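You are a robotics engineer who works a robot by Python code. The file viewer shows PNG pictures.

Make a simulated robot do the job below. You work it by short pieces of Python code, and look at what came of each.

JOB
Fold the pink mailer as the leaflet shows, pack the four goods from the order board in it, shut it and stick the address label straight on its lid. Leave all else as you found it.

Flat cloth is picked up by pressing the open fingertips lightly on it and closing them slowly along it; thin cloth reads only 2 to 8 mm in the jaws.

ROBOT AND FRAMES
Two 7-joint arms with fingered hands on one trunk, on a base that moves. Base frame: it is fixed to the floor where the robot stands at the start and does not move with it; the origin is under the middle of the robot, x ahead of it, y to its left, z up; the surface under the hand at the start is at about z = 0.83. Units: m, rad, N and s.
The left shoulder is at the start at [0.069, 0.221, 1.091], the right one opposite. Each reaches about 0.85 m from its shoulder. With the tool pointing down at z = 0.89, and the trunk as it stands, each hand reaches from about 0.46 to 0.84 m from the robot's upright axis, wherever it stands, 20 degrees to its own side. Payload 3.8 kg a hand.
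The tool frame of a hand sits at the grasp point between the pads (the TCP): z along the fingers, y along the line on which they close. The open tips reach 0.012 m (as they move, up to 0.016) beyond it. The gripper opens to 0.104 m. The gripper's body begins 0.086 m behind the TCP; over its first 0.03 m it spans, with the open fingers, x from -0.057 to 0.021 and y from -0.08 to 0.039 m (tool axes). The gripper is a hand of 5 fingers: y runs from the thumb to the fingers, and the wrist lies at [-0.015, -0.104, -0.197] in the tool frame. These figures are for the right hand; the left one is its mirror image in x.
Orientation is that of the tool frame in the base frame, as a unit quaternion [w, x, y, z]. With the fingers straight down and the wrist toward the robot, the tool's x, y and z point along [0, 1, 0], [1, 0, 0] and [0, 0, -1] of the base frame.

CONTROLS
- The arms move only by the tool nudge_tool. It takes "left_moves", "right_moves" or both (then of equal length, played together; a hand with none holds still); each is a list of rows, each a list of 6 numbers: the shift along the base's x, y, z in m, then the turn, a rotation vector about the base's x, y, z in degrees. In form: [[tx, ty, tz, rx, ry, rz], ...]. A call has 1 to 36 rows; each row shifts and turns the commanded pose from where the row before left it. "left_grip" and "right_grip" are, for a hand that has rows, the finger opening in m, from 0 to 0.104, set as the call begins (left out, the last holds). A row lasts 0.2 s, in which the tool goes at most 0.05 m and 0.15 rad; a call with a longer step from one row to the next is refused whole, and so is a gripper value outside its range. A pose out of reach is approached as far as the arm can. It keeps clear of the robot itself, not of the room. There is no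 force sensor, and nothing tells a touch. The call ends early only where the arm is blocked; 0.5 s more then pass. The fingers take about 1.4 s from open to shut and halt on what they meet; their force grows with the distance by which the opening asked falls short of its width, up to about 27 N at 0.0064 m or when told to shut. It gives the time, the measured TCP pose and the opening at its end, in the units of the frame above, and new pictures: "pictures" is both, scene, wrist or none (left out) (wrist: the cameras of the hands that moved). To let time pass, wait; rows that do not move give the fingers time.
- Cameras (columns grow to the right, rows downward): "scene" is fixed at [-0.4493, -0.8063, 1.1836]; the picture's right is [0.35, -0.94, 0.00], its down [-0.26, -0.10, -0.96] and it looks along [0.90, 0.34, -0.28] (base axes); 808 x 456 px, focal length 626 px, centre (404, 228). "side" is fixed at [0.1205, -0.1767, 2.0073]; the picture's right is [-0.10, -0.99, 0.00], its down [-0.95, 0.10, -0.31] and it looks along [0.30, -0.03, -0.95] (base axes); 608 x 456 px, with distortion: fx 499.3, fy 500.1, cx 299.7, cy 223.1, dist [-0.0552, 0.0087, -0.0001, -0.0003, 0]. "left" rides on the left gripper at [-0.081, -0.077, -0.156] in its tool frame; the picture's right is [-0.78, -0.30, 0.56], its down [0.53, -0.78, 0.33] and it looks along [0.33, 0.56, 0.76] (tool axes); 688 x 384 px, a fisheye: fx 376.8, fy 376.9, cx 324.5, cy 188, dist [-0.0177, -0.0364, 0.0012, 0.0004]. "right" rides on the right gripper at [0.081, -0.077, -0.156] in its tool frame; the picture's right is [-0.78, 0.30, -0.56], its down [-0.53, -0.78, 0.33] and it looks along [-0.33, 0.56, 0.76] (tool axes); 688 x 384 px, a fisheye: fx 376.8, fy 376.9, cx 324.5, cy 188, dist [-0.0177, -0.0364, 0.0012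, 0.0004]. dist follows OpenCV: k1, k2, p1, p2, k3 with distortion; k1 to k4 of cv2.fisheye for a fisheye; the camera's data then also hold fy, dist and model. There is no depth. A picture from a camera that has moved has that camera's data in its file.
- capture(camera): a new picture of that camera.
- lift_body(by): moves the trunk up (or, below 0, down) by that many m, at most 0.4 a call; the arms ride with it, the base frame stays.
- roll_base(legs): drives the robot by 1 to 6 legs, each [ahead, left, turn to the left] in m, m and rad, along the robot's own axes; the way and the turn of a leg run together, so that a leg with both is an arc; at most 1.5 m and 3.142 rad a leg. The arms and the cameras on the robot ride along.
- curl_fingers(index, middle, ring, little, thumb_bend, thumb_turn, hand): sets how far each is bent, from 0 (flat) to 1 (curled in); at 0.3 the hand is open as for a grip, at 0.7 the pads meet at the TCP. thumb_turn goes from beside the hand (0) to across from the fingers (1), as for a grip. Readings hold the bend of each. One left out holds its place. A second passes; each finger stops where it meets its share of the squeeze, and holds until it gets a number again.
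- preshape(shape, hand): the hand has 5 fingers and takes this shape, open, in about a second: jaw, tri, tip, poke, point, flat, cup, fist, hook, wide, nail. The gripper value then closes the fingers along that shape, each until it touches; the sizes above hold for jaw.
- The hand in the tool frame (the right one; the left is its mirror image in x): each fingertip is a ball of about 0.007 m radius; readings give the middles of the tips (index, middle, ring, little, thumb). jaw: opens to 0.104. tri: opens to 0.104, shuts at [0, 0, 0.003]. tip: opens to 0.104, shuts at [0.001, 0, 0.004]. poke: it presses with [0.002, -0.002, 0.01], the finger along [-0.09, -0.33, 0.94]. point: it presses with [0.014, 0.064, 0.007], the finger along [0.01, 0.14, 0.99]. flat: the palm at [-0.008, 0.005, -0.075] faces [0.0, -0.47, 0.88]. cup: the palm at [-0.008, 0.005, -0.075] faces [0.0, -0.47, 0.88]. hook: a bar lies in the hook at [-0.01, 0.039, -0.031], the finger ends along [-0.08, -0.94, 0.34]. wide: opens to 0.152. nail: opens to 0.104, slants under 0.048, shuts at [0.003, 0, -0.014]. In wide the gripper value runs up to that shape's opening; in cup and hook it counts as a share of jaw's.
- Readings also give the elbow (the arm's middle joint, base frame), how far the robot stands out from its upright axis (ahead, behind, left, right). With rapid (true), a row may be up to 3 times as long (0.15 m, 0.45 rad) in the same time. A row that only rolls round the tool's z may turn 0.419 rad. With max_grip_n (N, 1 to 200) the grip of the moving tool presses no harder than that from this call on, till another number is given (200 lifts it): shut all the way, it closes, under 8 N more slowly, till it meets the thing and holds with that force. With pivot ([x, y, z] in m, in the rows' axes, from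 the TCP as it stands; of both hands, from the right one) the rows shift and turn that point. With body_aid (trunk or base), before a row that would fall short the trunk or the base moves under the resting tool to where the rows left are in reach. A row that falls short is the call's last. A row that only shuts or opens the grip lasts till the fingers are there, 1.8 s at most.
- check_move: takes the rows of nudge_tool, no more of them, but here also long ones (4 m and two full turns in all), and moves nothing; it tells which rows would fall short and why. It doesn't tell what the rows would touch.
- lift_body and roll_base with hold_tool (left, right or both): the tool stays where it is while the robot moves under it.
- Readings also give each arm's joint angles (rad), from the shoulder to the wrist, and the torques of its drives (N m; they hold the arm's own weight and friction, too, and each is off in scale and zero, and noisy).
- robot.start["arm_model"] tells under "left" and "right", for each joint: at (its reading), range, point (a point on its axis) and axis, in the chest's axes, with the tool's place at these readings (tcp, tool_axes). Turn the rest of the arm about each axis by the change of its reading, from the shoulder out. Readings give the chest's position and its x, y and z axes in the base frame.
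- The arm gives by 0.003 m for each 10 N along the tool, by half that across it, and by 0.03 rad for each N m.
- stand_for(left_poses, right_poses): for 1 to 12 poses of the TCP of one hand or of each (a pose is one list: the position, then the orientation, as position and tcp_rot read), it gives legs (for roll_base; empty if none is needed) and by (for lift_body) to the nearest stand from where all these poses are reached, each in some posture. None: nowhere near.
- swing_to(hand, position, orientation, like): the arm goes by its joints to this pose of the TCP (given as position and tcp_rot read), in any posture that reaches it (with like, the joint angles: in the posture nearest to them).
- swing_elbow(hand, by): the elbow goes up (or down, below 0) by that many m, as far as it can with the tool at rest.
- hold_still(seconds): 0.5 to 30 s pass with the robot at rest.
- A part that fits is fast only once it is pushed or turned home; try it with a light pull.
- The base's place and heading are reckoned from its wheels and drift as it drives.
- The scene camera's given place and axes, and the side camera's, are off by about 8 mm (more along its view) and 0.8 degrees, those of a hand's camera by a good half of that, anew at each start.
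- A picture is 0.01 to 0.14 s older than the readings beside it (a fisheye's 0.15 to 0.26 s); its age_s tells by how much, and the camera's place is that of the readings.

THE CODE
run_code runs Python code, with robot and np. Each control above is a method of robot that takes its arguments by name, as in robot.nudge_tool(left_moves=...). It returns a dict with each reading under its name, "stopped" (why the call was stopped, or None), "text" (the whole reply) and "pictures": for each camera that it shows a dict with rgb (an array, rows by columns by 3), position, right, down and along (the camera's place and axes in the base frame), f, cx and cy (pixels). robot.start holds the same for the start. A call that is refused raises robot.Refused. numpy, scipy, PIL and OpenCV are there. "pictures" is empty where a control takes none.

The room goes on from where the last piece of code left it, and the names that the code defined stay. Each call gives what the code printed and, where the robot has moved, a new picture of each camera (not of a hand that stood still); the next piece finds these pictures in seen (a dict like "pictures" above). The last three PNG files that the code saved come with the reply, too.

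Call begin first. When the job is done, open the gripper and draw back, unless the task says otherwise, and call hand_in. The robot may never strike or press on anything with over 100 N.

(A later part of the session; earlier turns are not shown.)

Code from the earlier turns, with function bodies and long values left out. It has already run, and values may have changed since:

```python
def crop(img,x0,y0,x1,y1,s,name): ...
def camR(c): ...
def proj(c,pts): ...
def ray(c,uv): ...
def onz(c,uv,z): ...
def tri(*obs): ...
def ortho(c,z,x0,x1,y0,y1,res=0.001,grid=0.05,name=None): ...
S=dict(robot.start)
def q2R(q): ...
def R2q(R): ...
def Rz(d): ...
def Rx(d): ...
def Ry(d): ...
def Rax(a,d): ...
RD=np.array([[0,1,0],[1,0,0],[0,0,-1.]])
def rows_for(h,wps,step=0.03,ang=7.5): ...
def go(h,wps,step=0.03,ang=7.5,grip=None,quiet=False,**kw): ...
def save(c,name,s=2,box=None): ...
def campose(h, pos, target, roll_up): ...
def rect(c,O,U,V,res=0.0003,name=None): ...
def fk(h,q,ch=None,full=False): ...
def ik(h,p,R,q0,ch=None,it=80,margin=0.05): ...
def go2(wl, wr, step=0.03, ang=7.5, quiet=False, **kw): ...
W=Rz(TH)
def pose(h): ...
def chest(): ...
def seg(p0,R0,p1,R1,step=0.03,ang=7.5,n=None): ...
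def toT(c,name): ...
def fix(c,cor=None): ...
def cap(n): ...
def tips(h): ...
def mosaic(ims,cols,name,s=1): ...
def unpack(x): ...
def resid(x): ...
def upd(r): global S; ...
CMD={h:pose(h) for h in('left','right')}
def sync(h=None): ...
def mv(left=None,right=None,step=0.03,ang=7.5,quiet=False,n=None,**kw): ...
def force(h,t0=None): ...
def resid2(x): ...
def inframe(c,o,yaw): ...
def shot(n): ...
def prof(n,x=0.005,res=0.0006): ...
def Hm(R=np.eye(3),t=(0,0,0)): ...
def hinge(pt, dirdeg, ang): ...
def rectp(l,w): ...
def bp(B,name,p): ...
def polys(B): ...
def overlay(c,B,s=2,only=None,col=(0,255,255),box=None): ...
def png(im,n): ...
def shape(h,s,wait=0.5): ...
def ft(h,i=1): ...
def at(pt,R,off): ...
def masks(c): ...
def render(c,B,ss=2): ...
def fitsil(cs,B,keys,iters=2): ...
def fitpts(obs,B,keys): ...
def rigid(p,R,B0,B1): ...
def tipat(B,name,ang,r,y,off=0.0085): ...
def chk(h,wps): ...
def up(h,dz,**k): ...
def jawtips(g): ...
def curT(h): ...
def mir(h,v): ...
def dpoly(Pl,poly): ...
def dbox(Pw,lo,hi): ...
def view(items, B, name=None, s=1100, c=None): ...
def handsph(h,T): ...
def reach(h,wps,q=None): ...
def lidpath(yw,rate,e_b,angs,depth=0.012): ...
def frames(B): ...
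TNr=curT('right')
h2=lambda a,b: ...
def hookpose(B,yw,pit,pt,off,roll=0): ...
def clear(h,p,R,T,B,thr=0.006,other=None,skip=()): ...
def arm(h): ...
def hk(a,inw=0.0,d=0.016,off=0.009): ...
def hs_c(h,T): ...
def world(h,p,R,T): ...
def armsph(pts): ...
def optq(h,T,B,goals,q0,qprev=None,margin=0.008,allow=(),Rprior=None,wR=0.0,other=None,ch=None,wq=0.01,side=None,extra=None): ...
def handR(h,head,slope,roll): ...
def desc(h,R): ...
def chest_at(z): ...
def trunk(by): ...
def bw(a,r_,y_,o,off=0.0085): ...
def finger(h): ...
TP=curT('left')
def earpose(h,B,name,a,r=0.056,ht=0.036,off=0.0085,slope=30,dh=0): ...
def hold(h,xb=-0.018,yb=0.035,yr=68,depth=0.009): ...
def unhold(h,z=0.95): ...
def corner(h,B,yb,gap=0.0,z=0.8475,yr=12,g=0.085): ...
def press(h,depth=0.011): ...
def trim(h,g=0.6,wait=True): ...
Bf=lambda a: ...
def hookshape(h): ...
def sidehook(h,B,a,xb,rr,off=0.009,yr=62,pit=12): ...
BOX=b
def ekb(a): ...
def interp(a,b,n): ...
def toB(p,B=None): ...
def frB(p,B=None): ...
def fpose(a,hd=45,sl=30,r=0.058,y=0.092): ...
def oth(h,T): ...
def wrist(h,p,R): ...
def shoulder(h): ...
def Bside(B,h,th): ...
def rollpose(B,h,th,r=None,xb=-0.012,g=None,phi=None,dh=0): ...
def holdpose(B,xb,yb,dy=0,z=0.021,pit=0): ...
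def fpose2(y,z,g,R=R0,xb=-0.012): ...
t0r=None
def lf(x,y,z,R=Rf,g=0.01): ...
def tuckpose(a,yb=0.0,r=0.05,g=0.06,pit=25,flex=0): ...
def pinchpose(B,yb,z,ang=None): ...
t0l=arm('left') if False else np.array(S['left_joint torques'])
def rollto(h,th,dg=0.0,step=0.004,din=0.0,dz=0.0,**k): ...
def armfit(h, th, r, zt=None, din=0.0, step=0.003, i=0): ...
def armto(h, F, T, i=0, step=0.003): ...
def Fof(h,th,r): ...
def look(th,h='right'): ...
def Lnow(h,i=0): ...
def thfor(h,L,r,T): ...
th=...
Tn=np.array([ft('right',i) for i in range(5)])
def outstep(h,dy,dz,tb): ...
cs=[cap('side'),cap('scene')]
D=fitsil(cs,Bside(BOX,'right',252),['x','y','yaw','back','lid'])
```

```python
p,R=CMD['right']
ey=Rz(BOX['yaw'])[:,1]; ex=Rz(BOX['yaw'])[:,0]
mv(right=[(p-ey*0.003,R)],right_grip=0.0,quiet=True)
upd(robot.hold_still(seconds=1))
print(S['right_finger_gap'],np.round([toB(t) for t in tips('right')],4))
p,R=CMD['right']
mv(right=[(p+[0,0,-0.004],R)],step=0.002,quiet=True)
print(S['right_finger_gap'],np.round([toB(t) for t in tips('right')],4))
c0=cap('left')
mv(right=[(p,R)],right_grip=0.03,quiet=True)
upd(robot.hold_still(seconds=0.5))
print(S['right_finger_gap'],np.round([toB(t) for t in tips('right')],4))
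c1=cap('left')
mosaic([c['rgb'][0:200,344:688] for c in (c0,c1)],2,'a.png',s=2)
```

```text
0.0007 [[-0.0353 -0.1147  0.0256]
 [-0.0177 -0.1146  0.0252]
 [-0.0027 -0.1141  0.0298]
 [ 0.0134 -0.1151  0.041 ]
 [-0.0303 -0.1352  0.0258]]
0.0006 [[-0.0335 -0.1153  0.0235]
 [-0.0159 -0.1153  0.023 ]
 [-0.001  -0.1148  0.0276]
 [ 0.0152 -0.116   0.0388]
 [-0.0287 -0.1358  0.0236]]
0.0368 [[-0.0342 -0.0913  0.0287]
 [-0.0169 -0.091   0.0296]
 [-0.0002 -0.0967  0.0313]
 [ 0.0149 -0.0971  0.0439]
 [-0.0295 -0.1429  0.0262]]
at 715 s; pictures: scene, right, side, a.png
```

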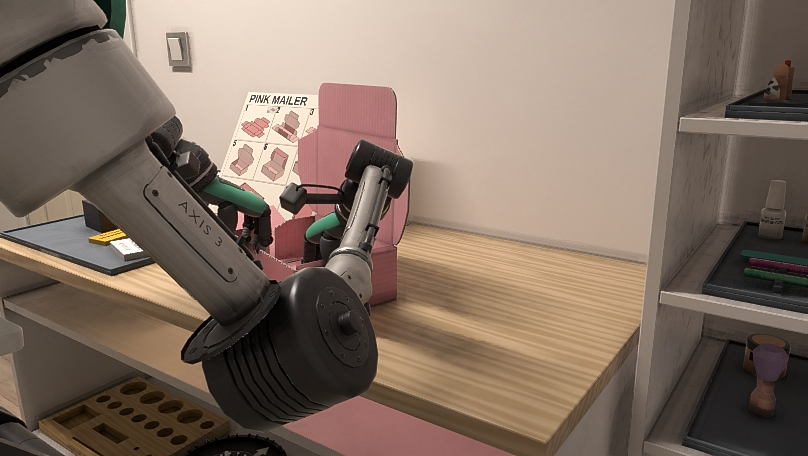

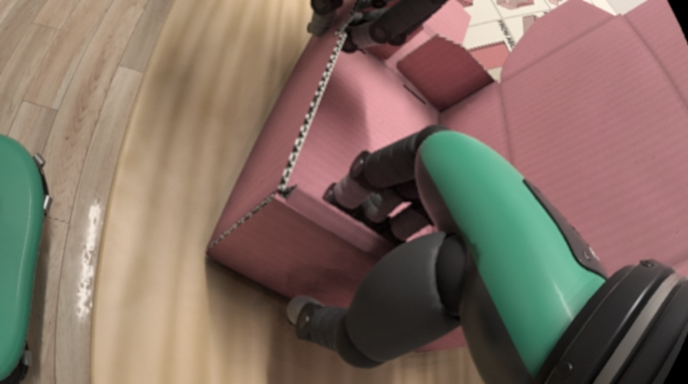

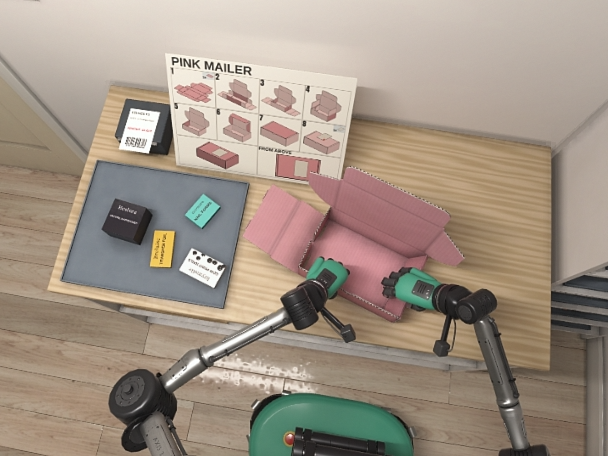

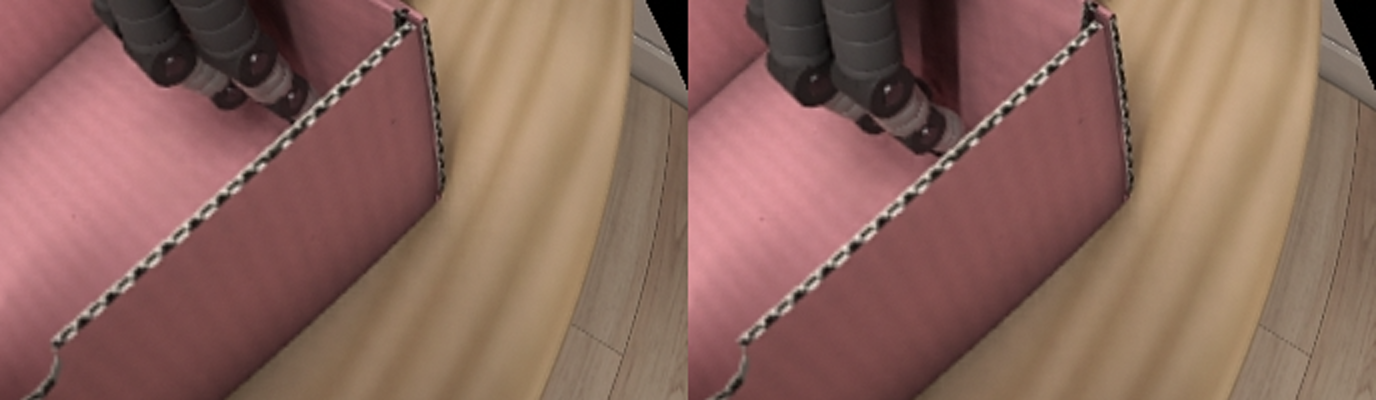

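```python
cr=cap('right')
mosaic([cr['rgb'][150:290,230:420],c1['rgb'][0:140,440:630]],2,'a.png',s=4)
mv(right=[CMD['right']],right_grip=0.0,quiet=True)
upd(robot.hold_still(seconds=1))
print(S['right_finger_gap'],np.round([toB(t) for t in tips('right')],4))
cr=cap('right'); c1=cap('left')
mosaic([cr['rgb'][150:290,230:420],c1['rgb'][0:140,440:630]],2,'b.png',s=4)
```

```text
0.0148 [[-0.0321 -0.112   0.0262]
 [-0.0167 -0.1108  0.0293]
 [ 0.     -0.1109  0.0307]
 [ 0.0166 -0.112   0.0416]
 [-0.0272 -0.1338  0.0276]]
at 717 s; pictures: scene, right, side, a.png, b.png
```

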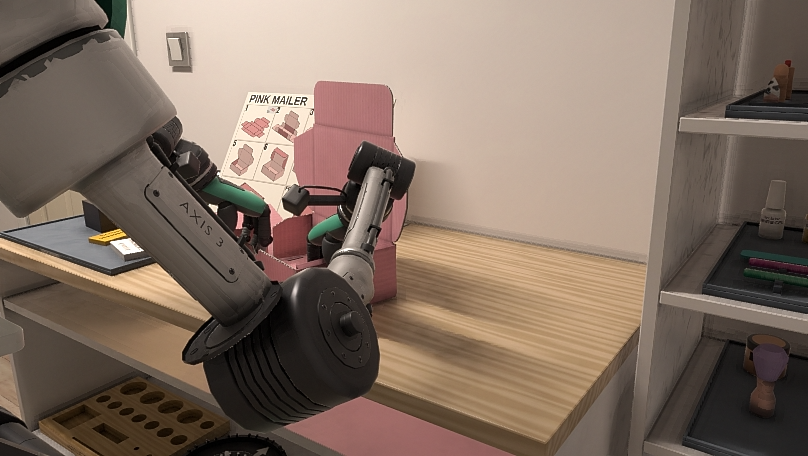

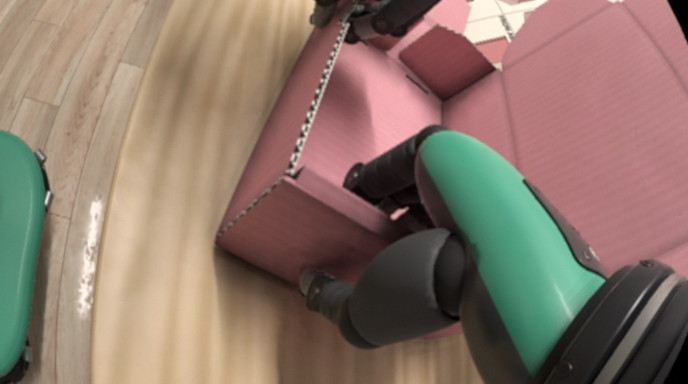

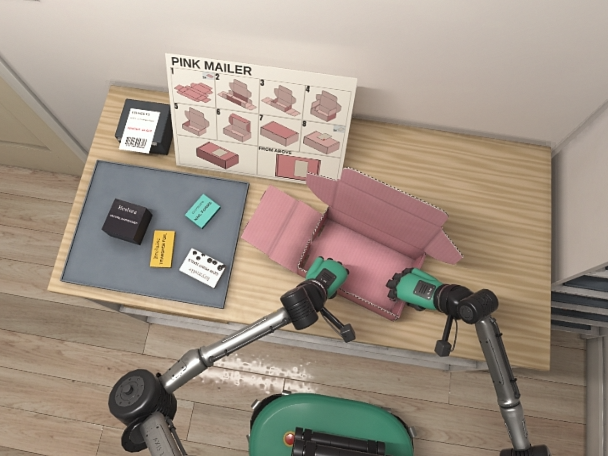

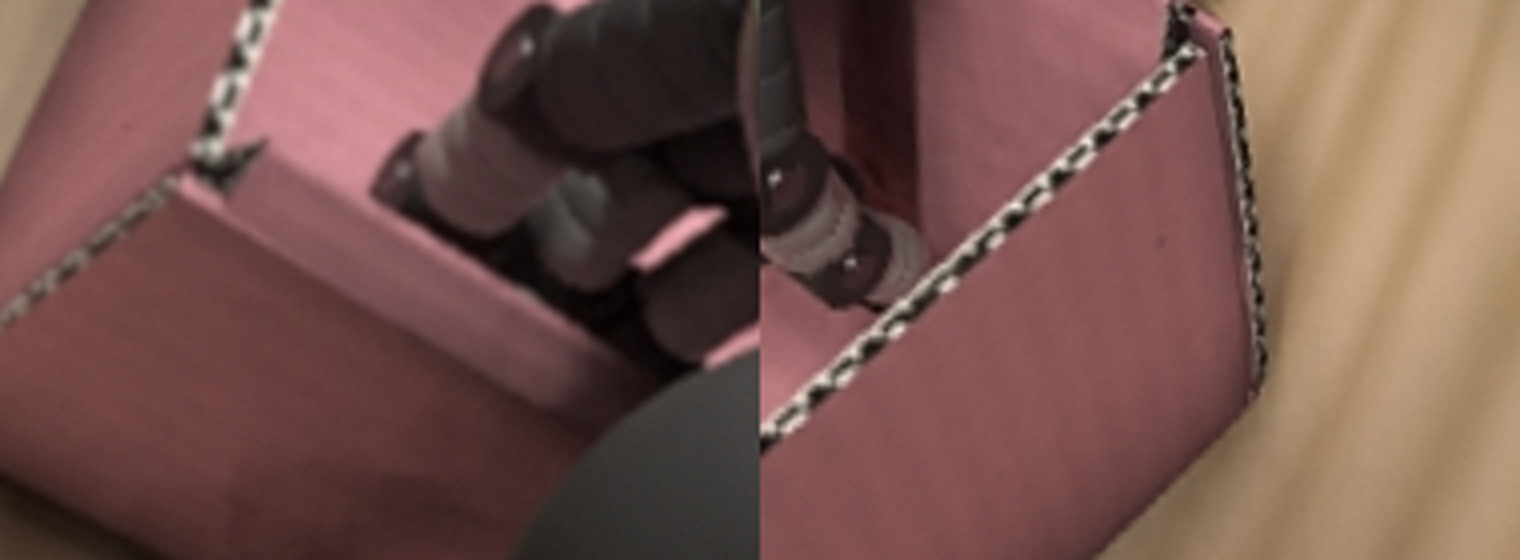

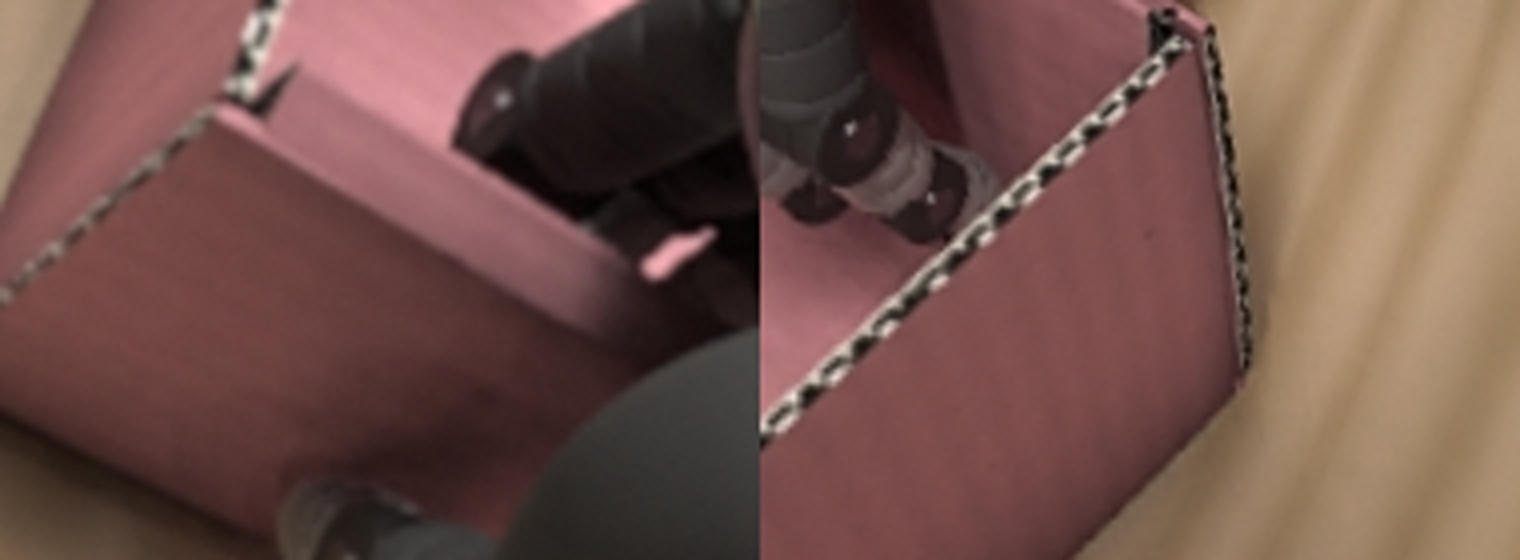

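```python
p,R=CMD['left']
mv(left=[(p+[0,0,0.005],R)],quiet=True)
mv(left=[CMD['left']],left_grip=0.04,max_grip_n=200,quiet=True)
p,R=CMD['left']
mv(left=[(p+[0,0,0.07],R),(p+[0,0,0.11]-ex*0.05,R)],step=0.02,quiet=True)
shape('left','poke',0.5)
TK=np.array([ft('left',i) for i in range(5)]); print(np.round(TK,4))
cs=[cap('side'),cap('scene')]; cl=cap('left')
D=fitsil(cs,dict(BOX,sideR=90,spR=45,inR=135,front=88),['x','y','yaw','back','lid'])
save(overlay(cl,D,2),'a.png',s=1); save(cl,'b.png',s=2)
print(np.round([toB(t,D) for t in tips('right')],4))
```

```text
[[-0.0026  0.0007  0.0034]
 [ 0.0092 -0.0036 -0.0463]
 [ 0.0252 -0.0078 -0.0552]
 [ 0.037  -0.0083 -0.0609]
 [-0.0066 -0.0028 -0.041 ]]
Traceback (most recent call last):
  File "code21", line 34, in polys
    F=frames(B); return {k:np.array([(F[k]@np.array([a,b,0,1]))[:3] for a,b in v]) for k,v in POLY.items()}
  File "code47", line 4, in frames
    F=_frames(B); t=B.get('tilt',0)
  File "code21", line 10, in frames
    F={}; F['floor']=Hm(Rz(B['yaw']),(B['x'],B['y'],B.get('z',ZT+TK/2)))
                     ~~^^^^^^^^^^^^^^^^^^^^^^^^^^^^^^^^^^^^^^^^^^^^^^^^^
  File "code21", line 5, in Hm
    M=np.eye(4); M[:3,:3]=R; M[:3,3]=t; return M
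                             ~^^^^^^
ValueError: setting an array element with a sequence. The requested array would exceed the maximum number of dimension of 1.
at 723 s; pictures: scene, right, left, side
```

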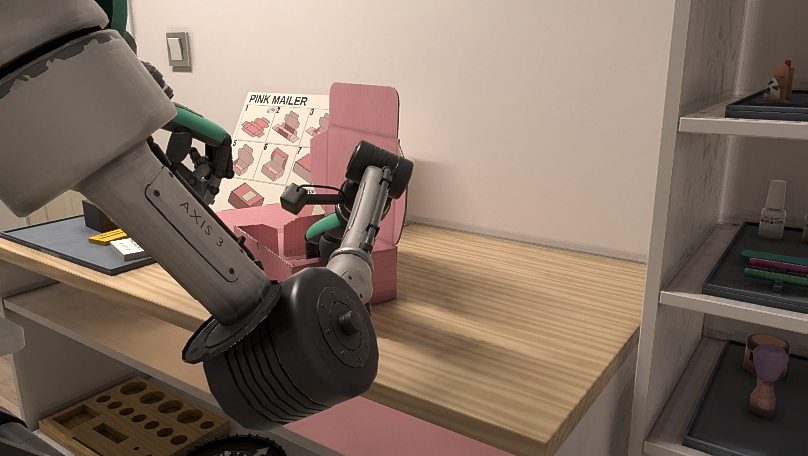

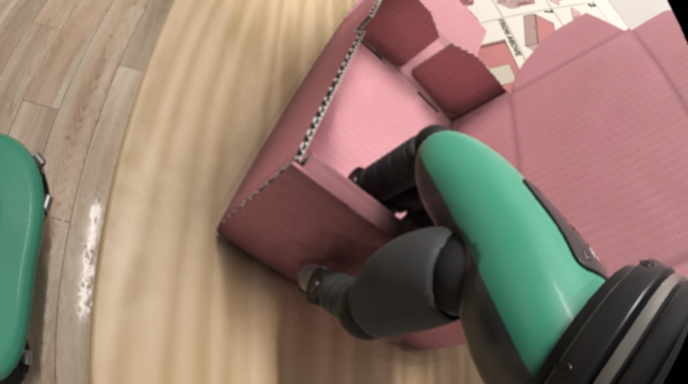

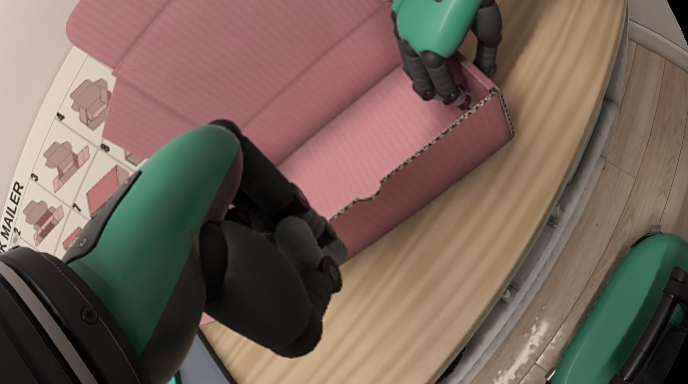

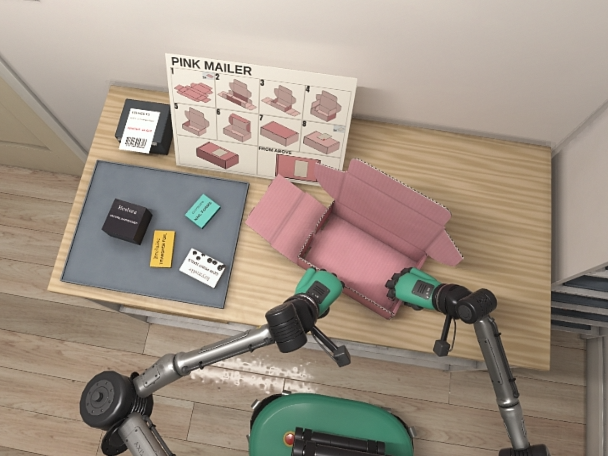

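```python
TPK=TK.copy(); TK=0.003
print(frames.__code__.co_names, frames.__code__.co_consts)
cs=[cap('side'),cap('scene')]; cl=cap('left'); cr=cap('right')
D=fitsil(cs,dict(BOX,sideR=90,spR=45,inR=135,front=88,yaw=-24),['x','y','yaw','back','lid'])
mosaic([overlay(cl,D,1),overlay(cr,D,1)],2,'a.png')
mosaic([overlay(cs[1],D,2,box=(200,60,544,352)),overlay(cs[0],D,2,box=(240,100,540,392))],2,'b.png')
print(np.round([toB(t,D) for t in tips('right')],4))
```

```text
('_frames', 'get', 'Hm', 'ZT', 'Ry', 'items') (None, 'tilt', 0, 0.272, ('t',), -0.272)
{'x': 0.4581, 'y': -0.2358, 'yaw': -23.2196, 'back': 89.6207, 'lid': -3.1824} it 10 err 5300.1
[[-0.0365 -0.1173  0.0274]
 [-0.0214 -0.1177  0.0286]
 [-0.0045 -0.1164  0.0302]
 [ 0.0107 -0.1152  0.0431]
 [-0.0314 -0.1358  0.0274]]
at 723 s; pictures: a.png, b.png
```

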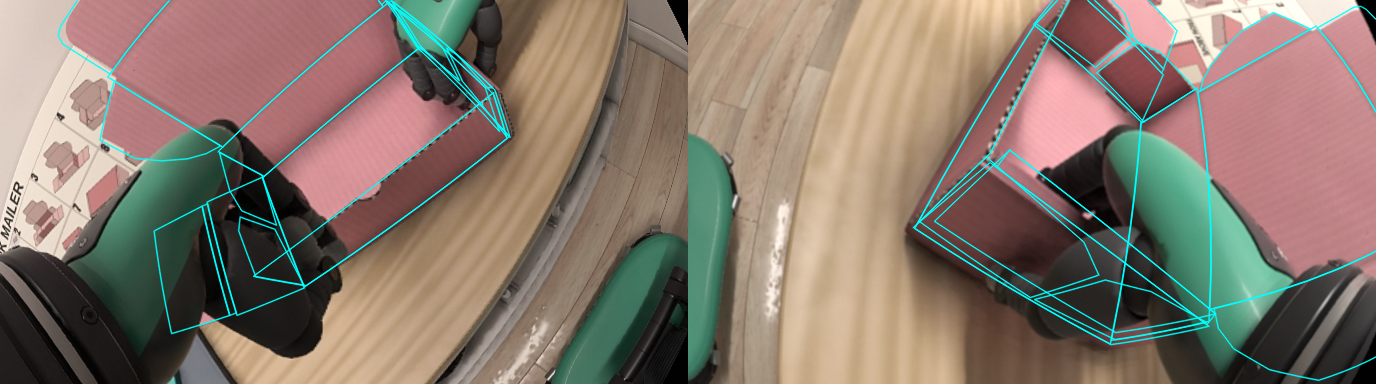

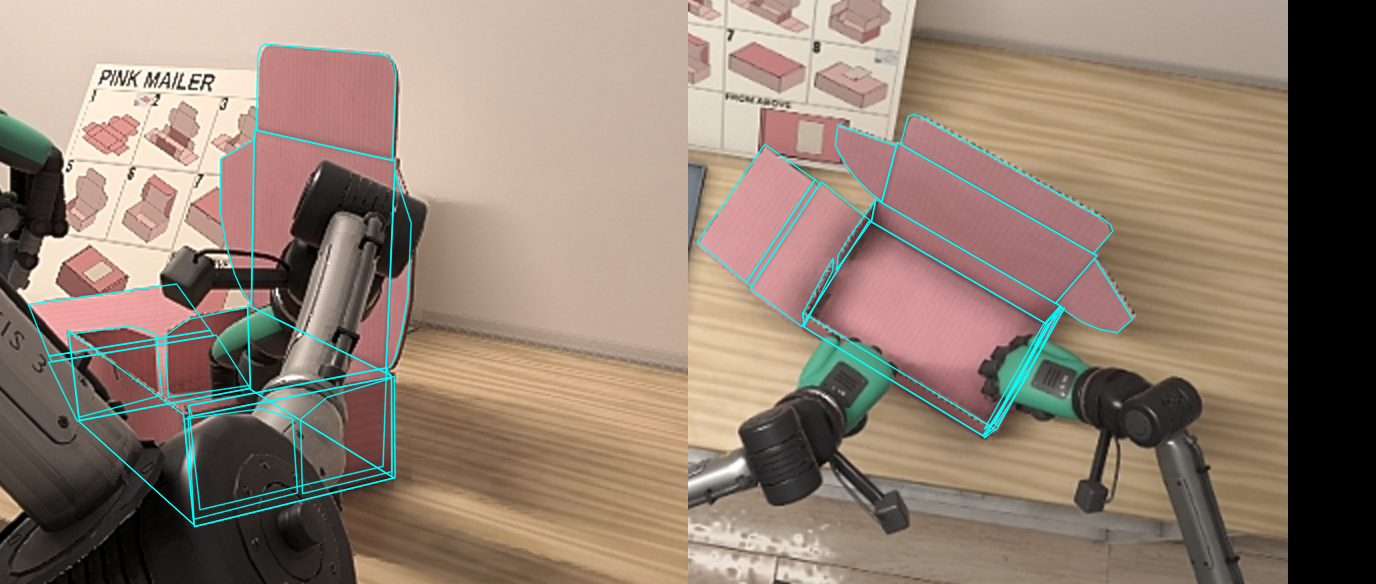

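```python
BOX.update(x=0.4581,y=-0.2358,yaw=-23.2,back=89.5,lid=-3,front=88,sideR=90,spR=45,inR=135)
ex=Rz(BOX['yaw'])[:,0]; ey=Rz(BOX['yaw'])[:,1]
OR=oth('right',np.array([ft('right',i) for i in range(5)]))
def poke(h,x,y,z,hd,pit,T=None):
    R=Rz(BOX['yaw']+hd)@Ry(-pit)@RD
    t=(TPK[0] if h=='left' else TPK[0]*[-1,1,1])
    return frB([x,y,z])-R@t,R
TPKr=TPK*[-1,1,1]
for hd,pit in ((-10,40),(-25,40),(-25,30),(-40,30),(-40,40),(-55,35)):
    w=poke('left',-0.066,-0.121,0.089,hd,pit)
    print(hd,pit,clear('left',*w,TPKr,BOX,other=OR,thr=0.015,skip=('spR','inR','sideR','eFR')),round(np.linalg.norm(wrist('left',*w)-[-0.065,-0.055,1.226]),3))
print(TP[0],TNr[0],np.round([ft('left',i) for i in range(5)],4)[0])
```

```text
-10 40 {'index_tip/front': 9, 'index/other': -4, 'index_tip/other': -1, 'middle/other': -5, 'ring/other': 6} 0.36
-25 40 {'index_tip/front': 9, 'index/other': -4, 'index_tip/other': -1, 'middle/other': -8, 'middle_tip/other': 12, 'ring/other': 1} 0.376
-25 30 {'index_tip/front': 9, 'index/other': -8, 'index_tip/other': -2, 'middle/other': -14, 'middle_tip/other': 7, 'ring/other': -5, 'little/other': 11} 0.371
-40 30 {'index_tip/front': 9, 'index/other': -7, 'index_tip/other': -2, 'middle/other': -16, 'middle_tip/other': 3, 'ring/other': -11, 'ring_tip/other': 10, 'little/other': 5, 'thumb_tip/other': 15} 0.401
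-40 40 {'index_tip/front': 9, 'index/other': -5, 'index_tip/other': -1, 'middle/other': -10, 'middle_tip/other': 8, 'ring/other': -5, 'ring_tip/other': 14, 'little/other': 9} 0.409
-55 35 {'index_tip/front': 9, 'index/other': -6, 'index_tip/other': -1, 'middle/other': -14, 'middle_tip/other': 1, 'ring/other': -13, 'ring_tip/other': 4, 'little/other': 1, 'little_tip/other': 11, 'thumb_tip/other': 14} 0.445
[ 0.0119  0.0982 -0.0256] [ 0.005  -0.0091 -0.0447] [-0.0026  0.0007  0.0034]
at 723 s; pictures: none, as the robot has not moved
```

```python
for hd,pit in ((0,50),(-10,50),(-10,57),(10,50),(0,57)):
    w=poke('left',-0.069,-0.121,0.092,hd,pit)
    print(hd,pit,clear('left',*w,TPKr,BOX,other=OR,thr=0.015,skip=('spR','inR','sideR','eFR')),round(np.linalg.norm(wrist('left',*w)-[-0.065,-0.055,1.226]),3))
w=poke('left',-0.069,-0.121,0.088,-5,52)
print(chk('left',[poke('left',-0.11,-0.10,0.13,-5,52),poke('left',-0.085,-0.121,0.105,-5,52),poke('left',-0.069,-0.121,0.1,-5,52),w]))
print(S['left_elbow'],S['right_elbow'])
```

```text
0 50 {'index_tip/front': 8, 'index/other': 1, 'index_tip/other': 1, 'middle/other': 7} 0.371
-10 50 {'index_tip/front': 8, 'index/other': 1, 'index_tip/other': 1, 'middle/other': 5} 0.372
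-10 57 {'index_tip/front': 8, 'index/other': 3, 'index_tip/other': 2, 'middle/other': 9} 0.388
10 50 {'index_tip/front': 8, 'index/other': 1, 'index_tip/other': 1, 'middle/other': 9} 0.38
0 57 {'index_tip/front': 8, 'index/other': 3, 'index_tip/other': 2, 'middle/other': 11} 0.388
['every row is in reach']
True
[0.1181, 0.142, 1.1] [-0.0907, -0.5878, 0.9831]
at 723 s; pictures: scene, side
```

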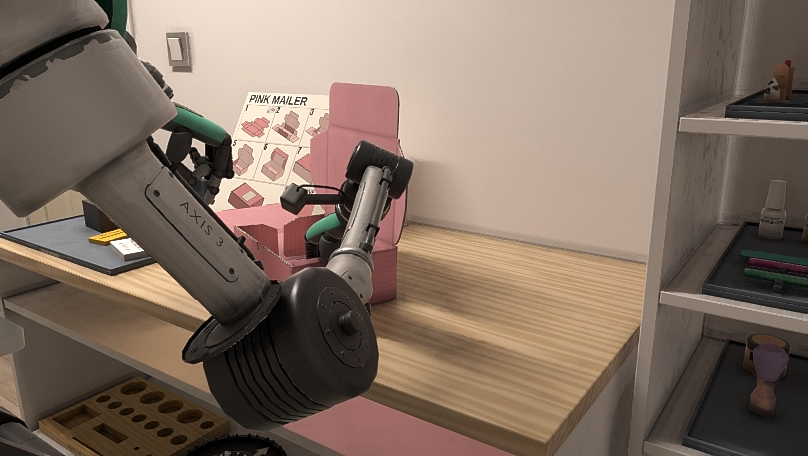

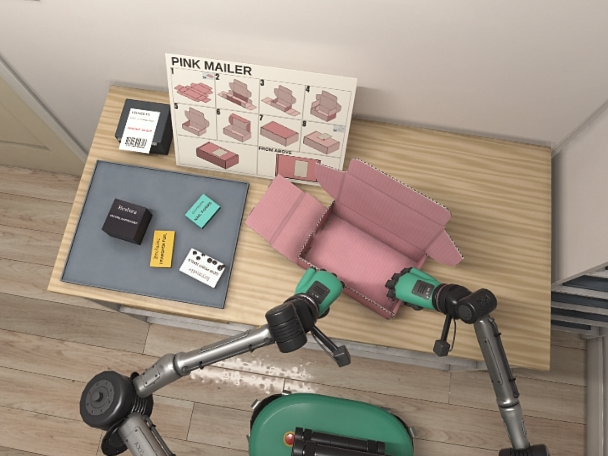

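```python
mv(left=[poke('left',-0.12,-0.08,0.14,-5,52),poke('left',-0.095,-0.121,0.108,-5,52)],step=0.025,quiet=True)
trim('left')
mv(left=[poke('left',-0.074,-0.121,0.102,-5,52)],step=0.006,quiet=True)
trim('left')
print(toB(tips('left')[0]))
cl=cap('left'); cr=cap('right')
mosaic([overlay(cl,BOX,4,box=(260,130,450,300),only=['front','sideR','spR']),overlay(cr,BOX,4,box=(220,70,410,240),only=['front','sideR','spR'])],2,'a.png')
mosaic([cl['rgb'][130:300,260:450],cr['rgb'][70:240,220:410]],2,'b.png',s=4)
```

```text
[-0.0726 -0.1201  0.1001]
at 728 s; pictures: scene, left, side, a.png, b.png
```

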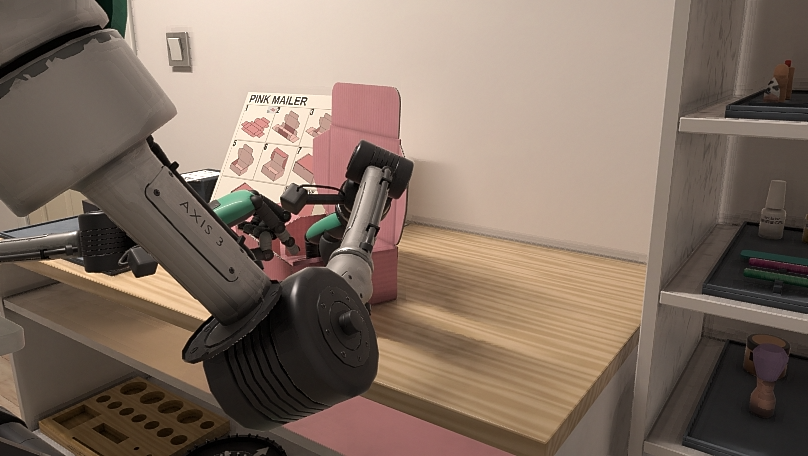

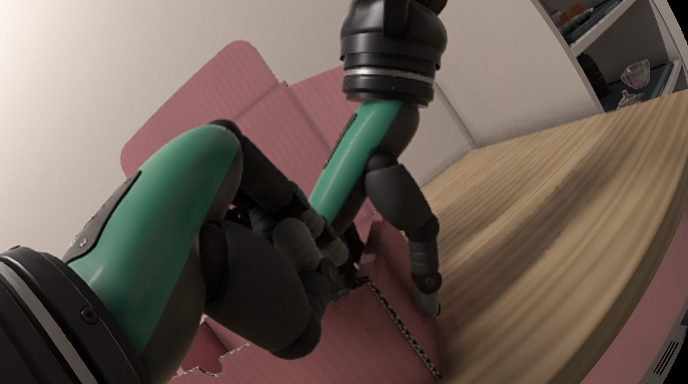

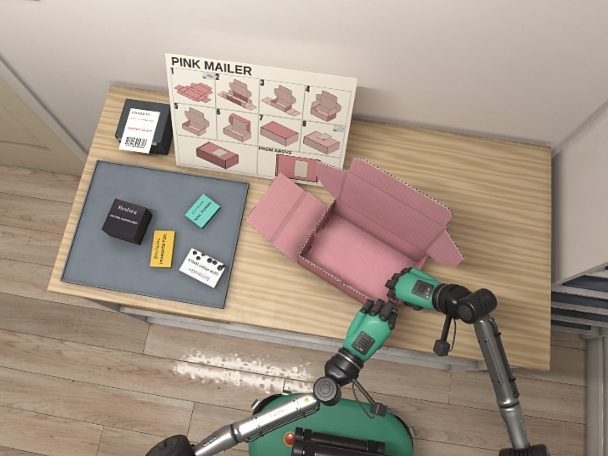

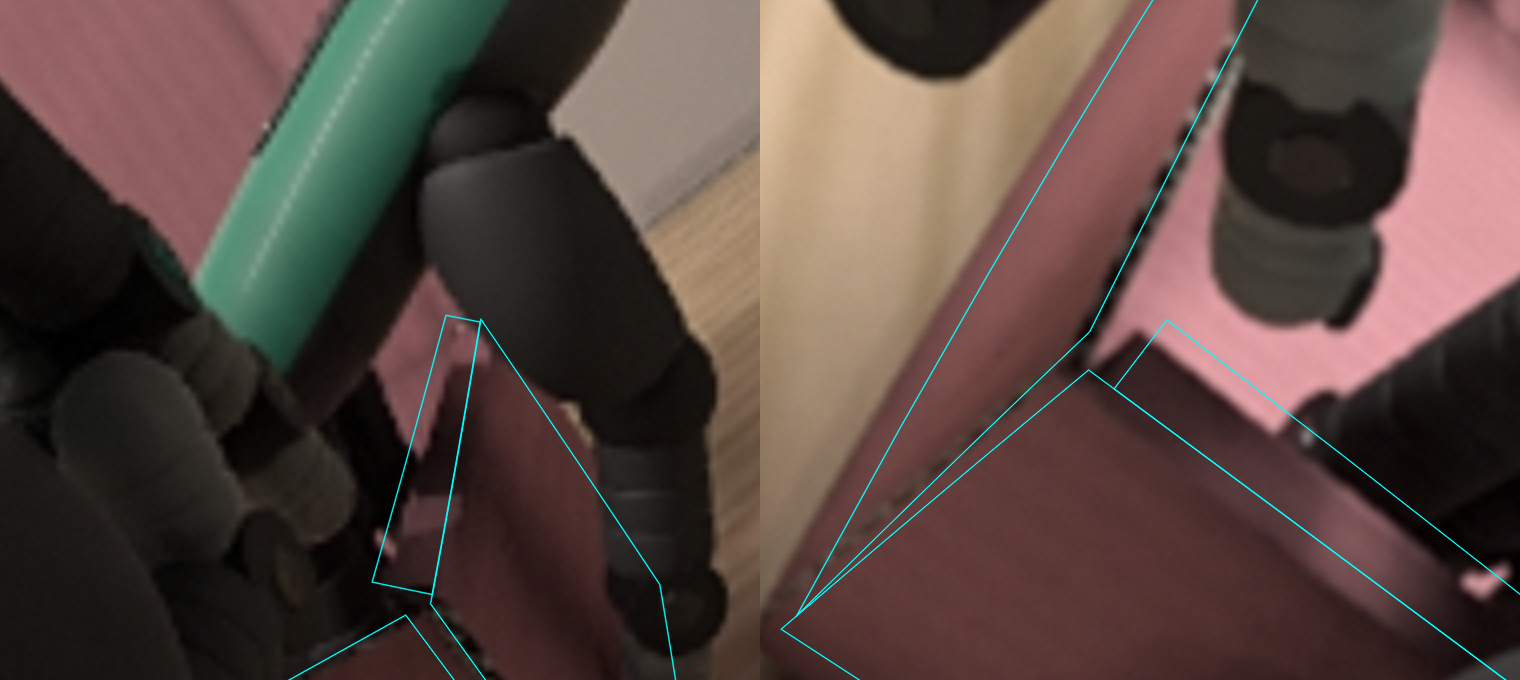

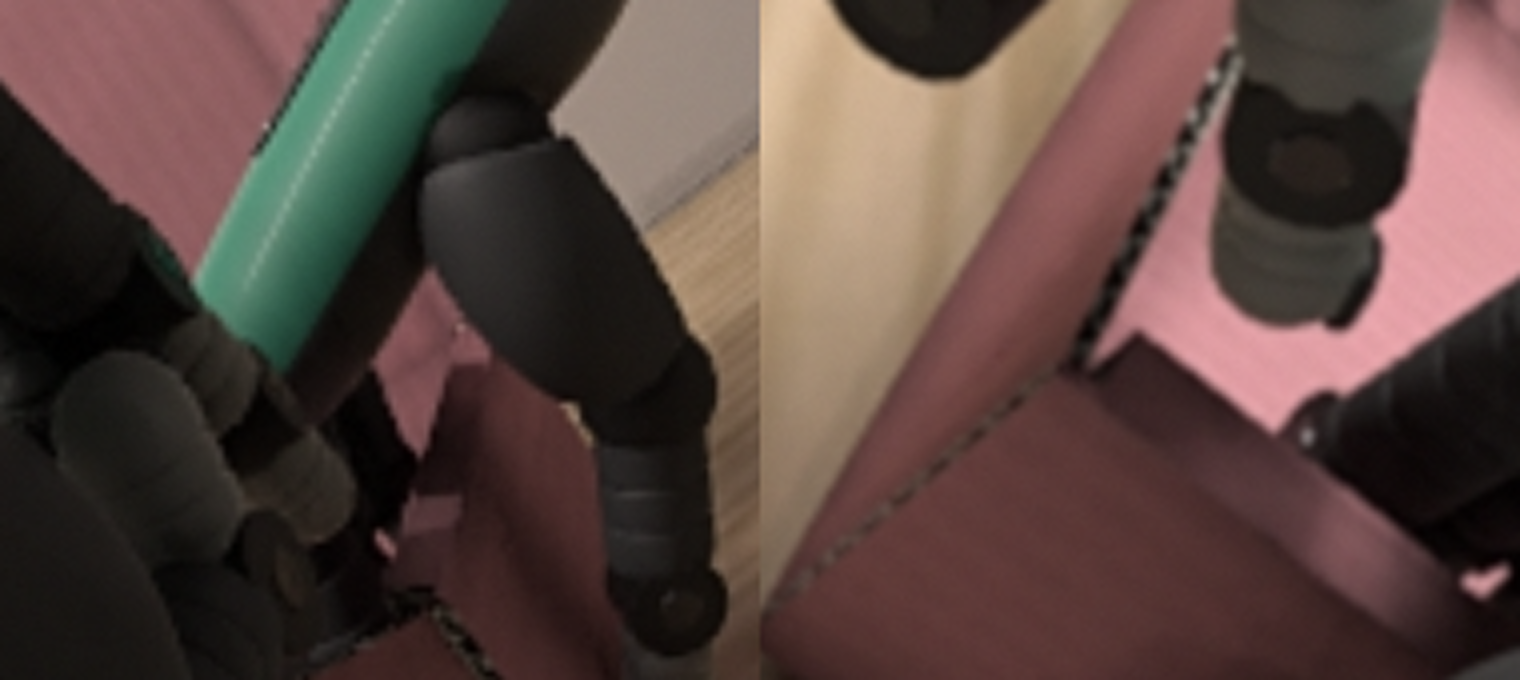

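```python
def rel(h,d,n=None,**k):
    d=np.array(d,float); n=n or max(1,int(np.ceil(np.linalg.norm(d)/0.004)))
    rows=[list(W@(d/n))+[0,0,0] for _ in range(n)]
    r=robot.nudge_tool(**{h+'_moves':rows},**k); upd(r)
    CMD[h]=(CMD[h][0]+d,CMD[h][1])
    if r['stopped']: print('STOPPED',r['stopped'])
    return r
mv(left=[poke('left',-0.069,-0.1222,0.099,-5,52)],step=0.003,quiet=True)
t0l=np.array(S['left_joint torques'])
rel('left',[0,0,-0.008])
print('touch',np.round(toB(tips('left')[0]),4),np.round(force('left',t0l),1))
mv(right=[CMD['right']],right_grip=0.0,max_grip_n=5,quiet=True)
upd(robot.hold_still(seconds=0.5))
print(np.round([toB(t)[1:] for t in tips('right')],4).tolist())
ims=[cap('right')['rgb'][70:240,220:410]]
for k in range(3):
    rel('left',[0,0,-0.006])
    print(np.round(toB(tips('left')[0]),4),np.round(force('left',t0l),1),np.round(ft('left',0),4),np.round([toB(t)[1:] for t in tips('right')[[0,4]]],4).tolist())
    ims.append(cap('right')['rgb'][70:240,220:410])
mosaic(ims,4,'a.png',s=2.5)
cl=cap('left'); save(overlay(cl,dict(BOX,spR=90,inR=90),4,box=(260,130,450,300),only=['front','sideR','spR']),'b.png',s=1)
```

```text
touch [-0.0678 -0.1222  0.0908] [1.6 0.6 0.3]
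[[-0.1172, 0.0283], [-0.1175, 0.0301], [-0.1142, 0.0323], [-0.1172, 0.0437], [-0.1382, 0.0276]]
[-0.0683 -0.1199  0.085 ] [1.7 0.8 2. ] [-0.0017  0.0022  0.0049] [[-0.1174, 0.0276], [-0.1384, 0.0269]]
[-0.0666 -0.12    0.0805] [0.3 3.  0.2] [-0.0019  0.0046  0.0042] [[-0.1189, 0.0288], [-0.1396, 0.0279]]
[-0.0722 -0.1197  0.0743] [1.8 2.9 0.5] [-0.0034 -0.0005  0.0025] [[-0.1189, 0.0287], [-0.1396, 0.0278]]
at 734 s; pictures: scene, left, side, a.png, b.png
```

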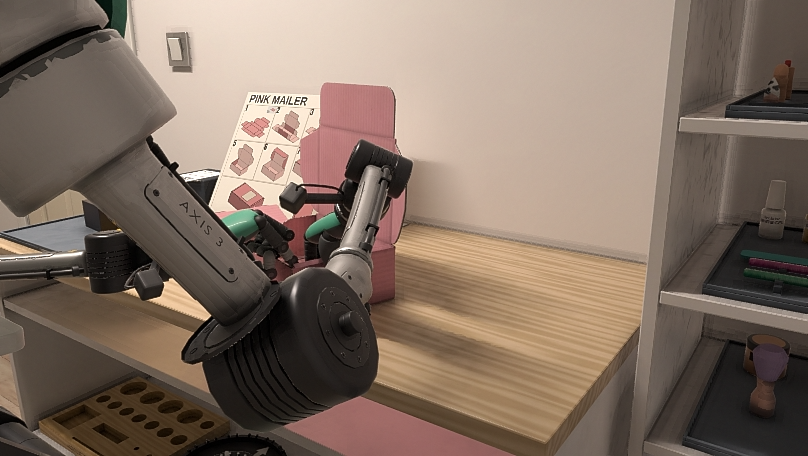

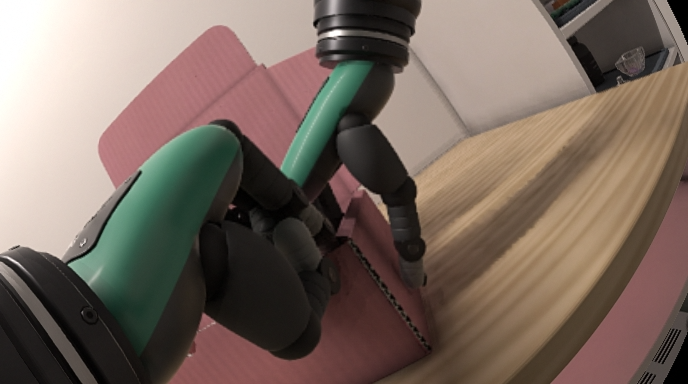

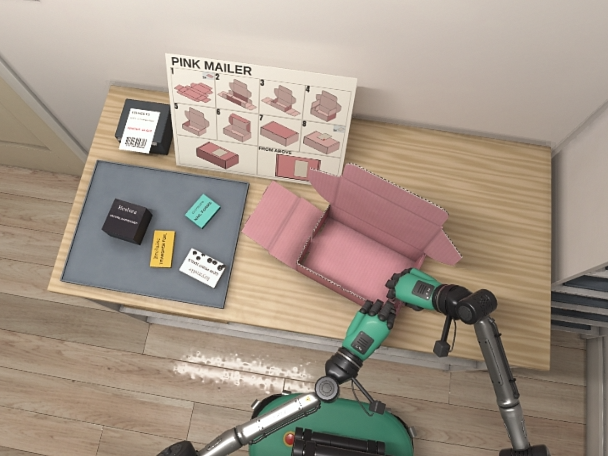

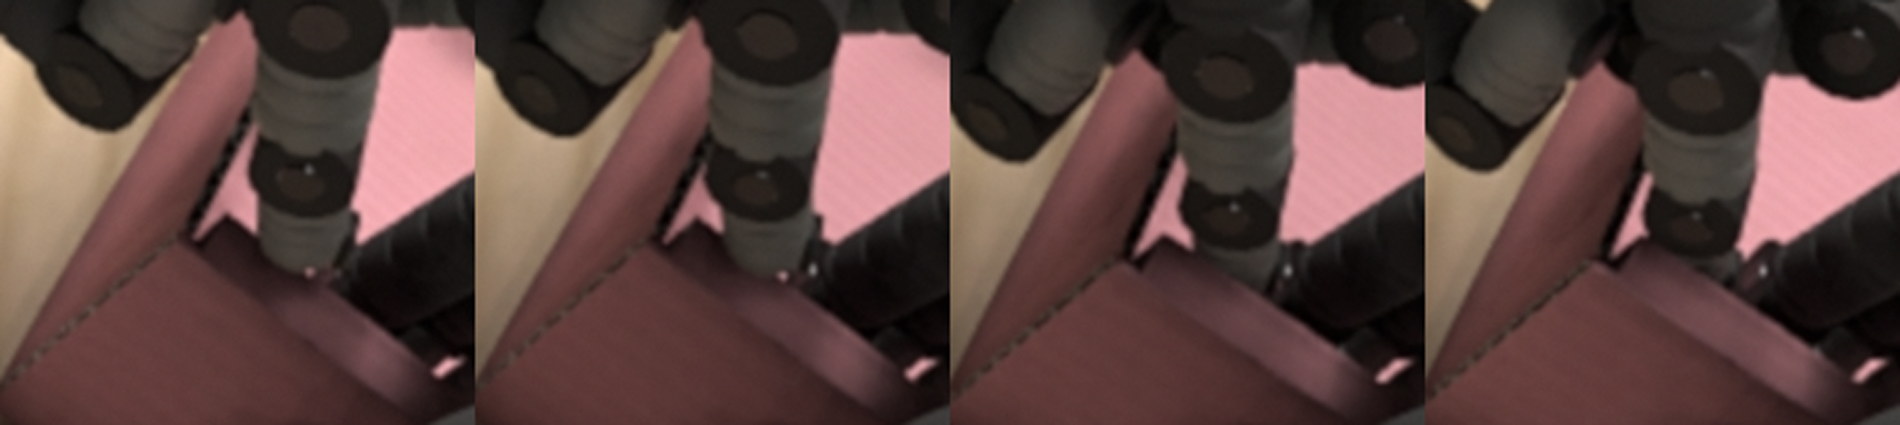

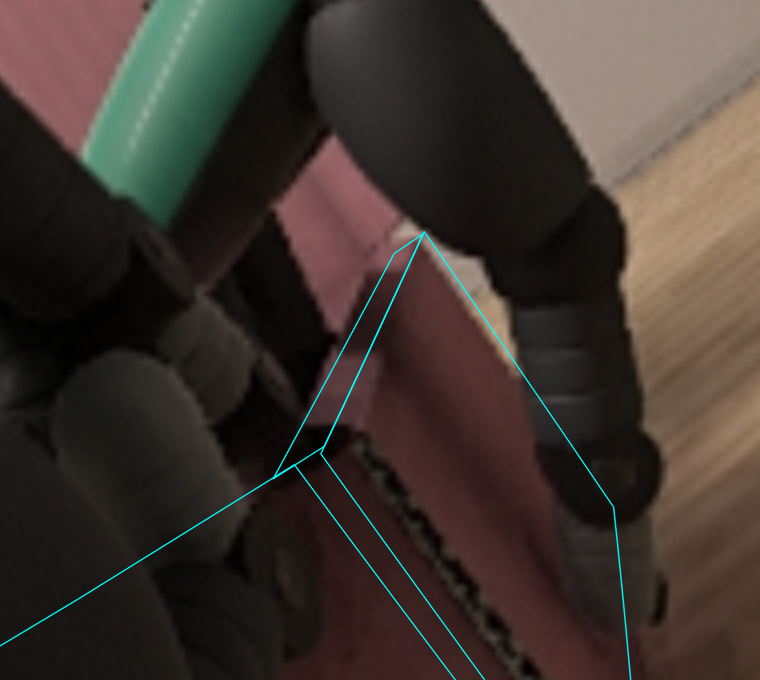

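```python
rel('left',[0,0,0.012]+ey*0.003)
rel('left',[0,0,0.02])
mv(left=[poke('left',-0.125,-0.075,0.135,-12,52)],step=0.02,quiet=True)
cs=[cap('side'),cap('scene')]; cl=cap('left')
D=fitsil(cs,dict(BOX,yaw=-20.5,x=0.449),['x','y','yaw','back','lid'])
save(overlay(cl,D,2,only=['front','sideR','spR','back']),'a.png',s=1)
print(np.round([toB(t,D) for t in tips('right')],4), toB(pose('right')[0],D), np.round(Rz(-D['yaw'])@pose('right')[1],3))
```

```text
{'x': 0.4544, 'y': -0.2349, 'yaw': -22.1424, 'back': 88.6016, 'lid': -2.2032} it 5 err 5543.2
[[-0.0371 -0.1169  0.0289]
 [-0.0198 -0.1166  0.0301]
 [-0.0042 -0.1136  0.0323]
 [ 0.0106 -0.1156  0.044 ]
 [-0.0308 -0.137   0.0283]] [-0.0309 -0.1278  0.0313] [[-1.    -0.018 -0.003]
 [-0.019  0.998  0.058]
 [ 0.002  0.058 -0.998]]
at 738 s; pictures: scene, left, side, a.png
```

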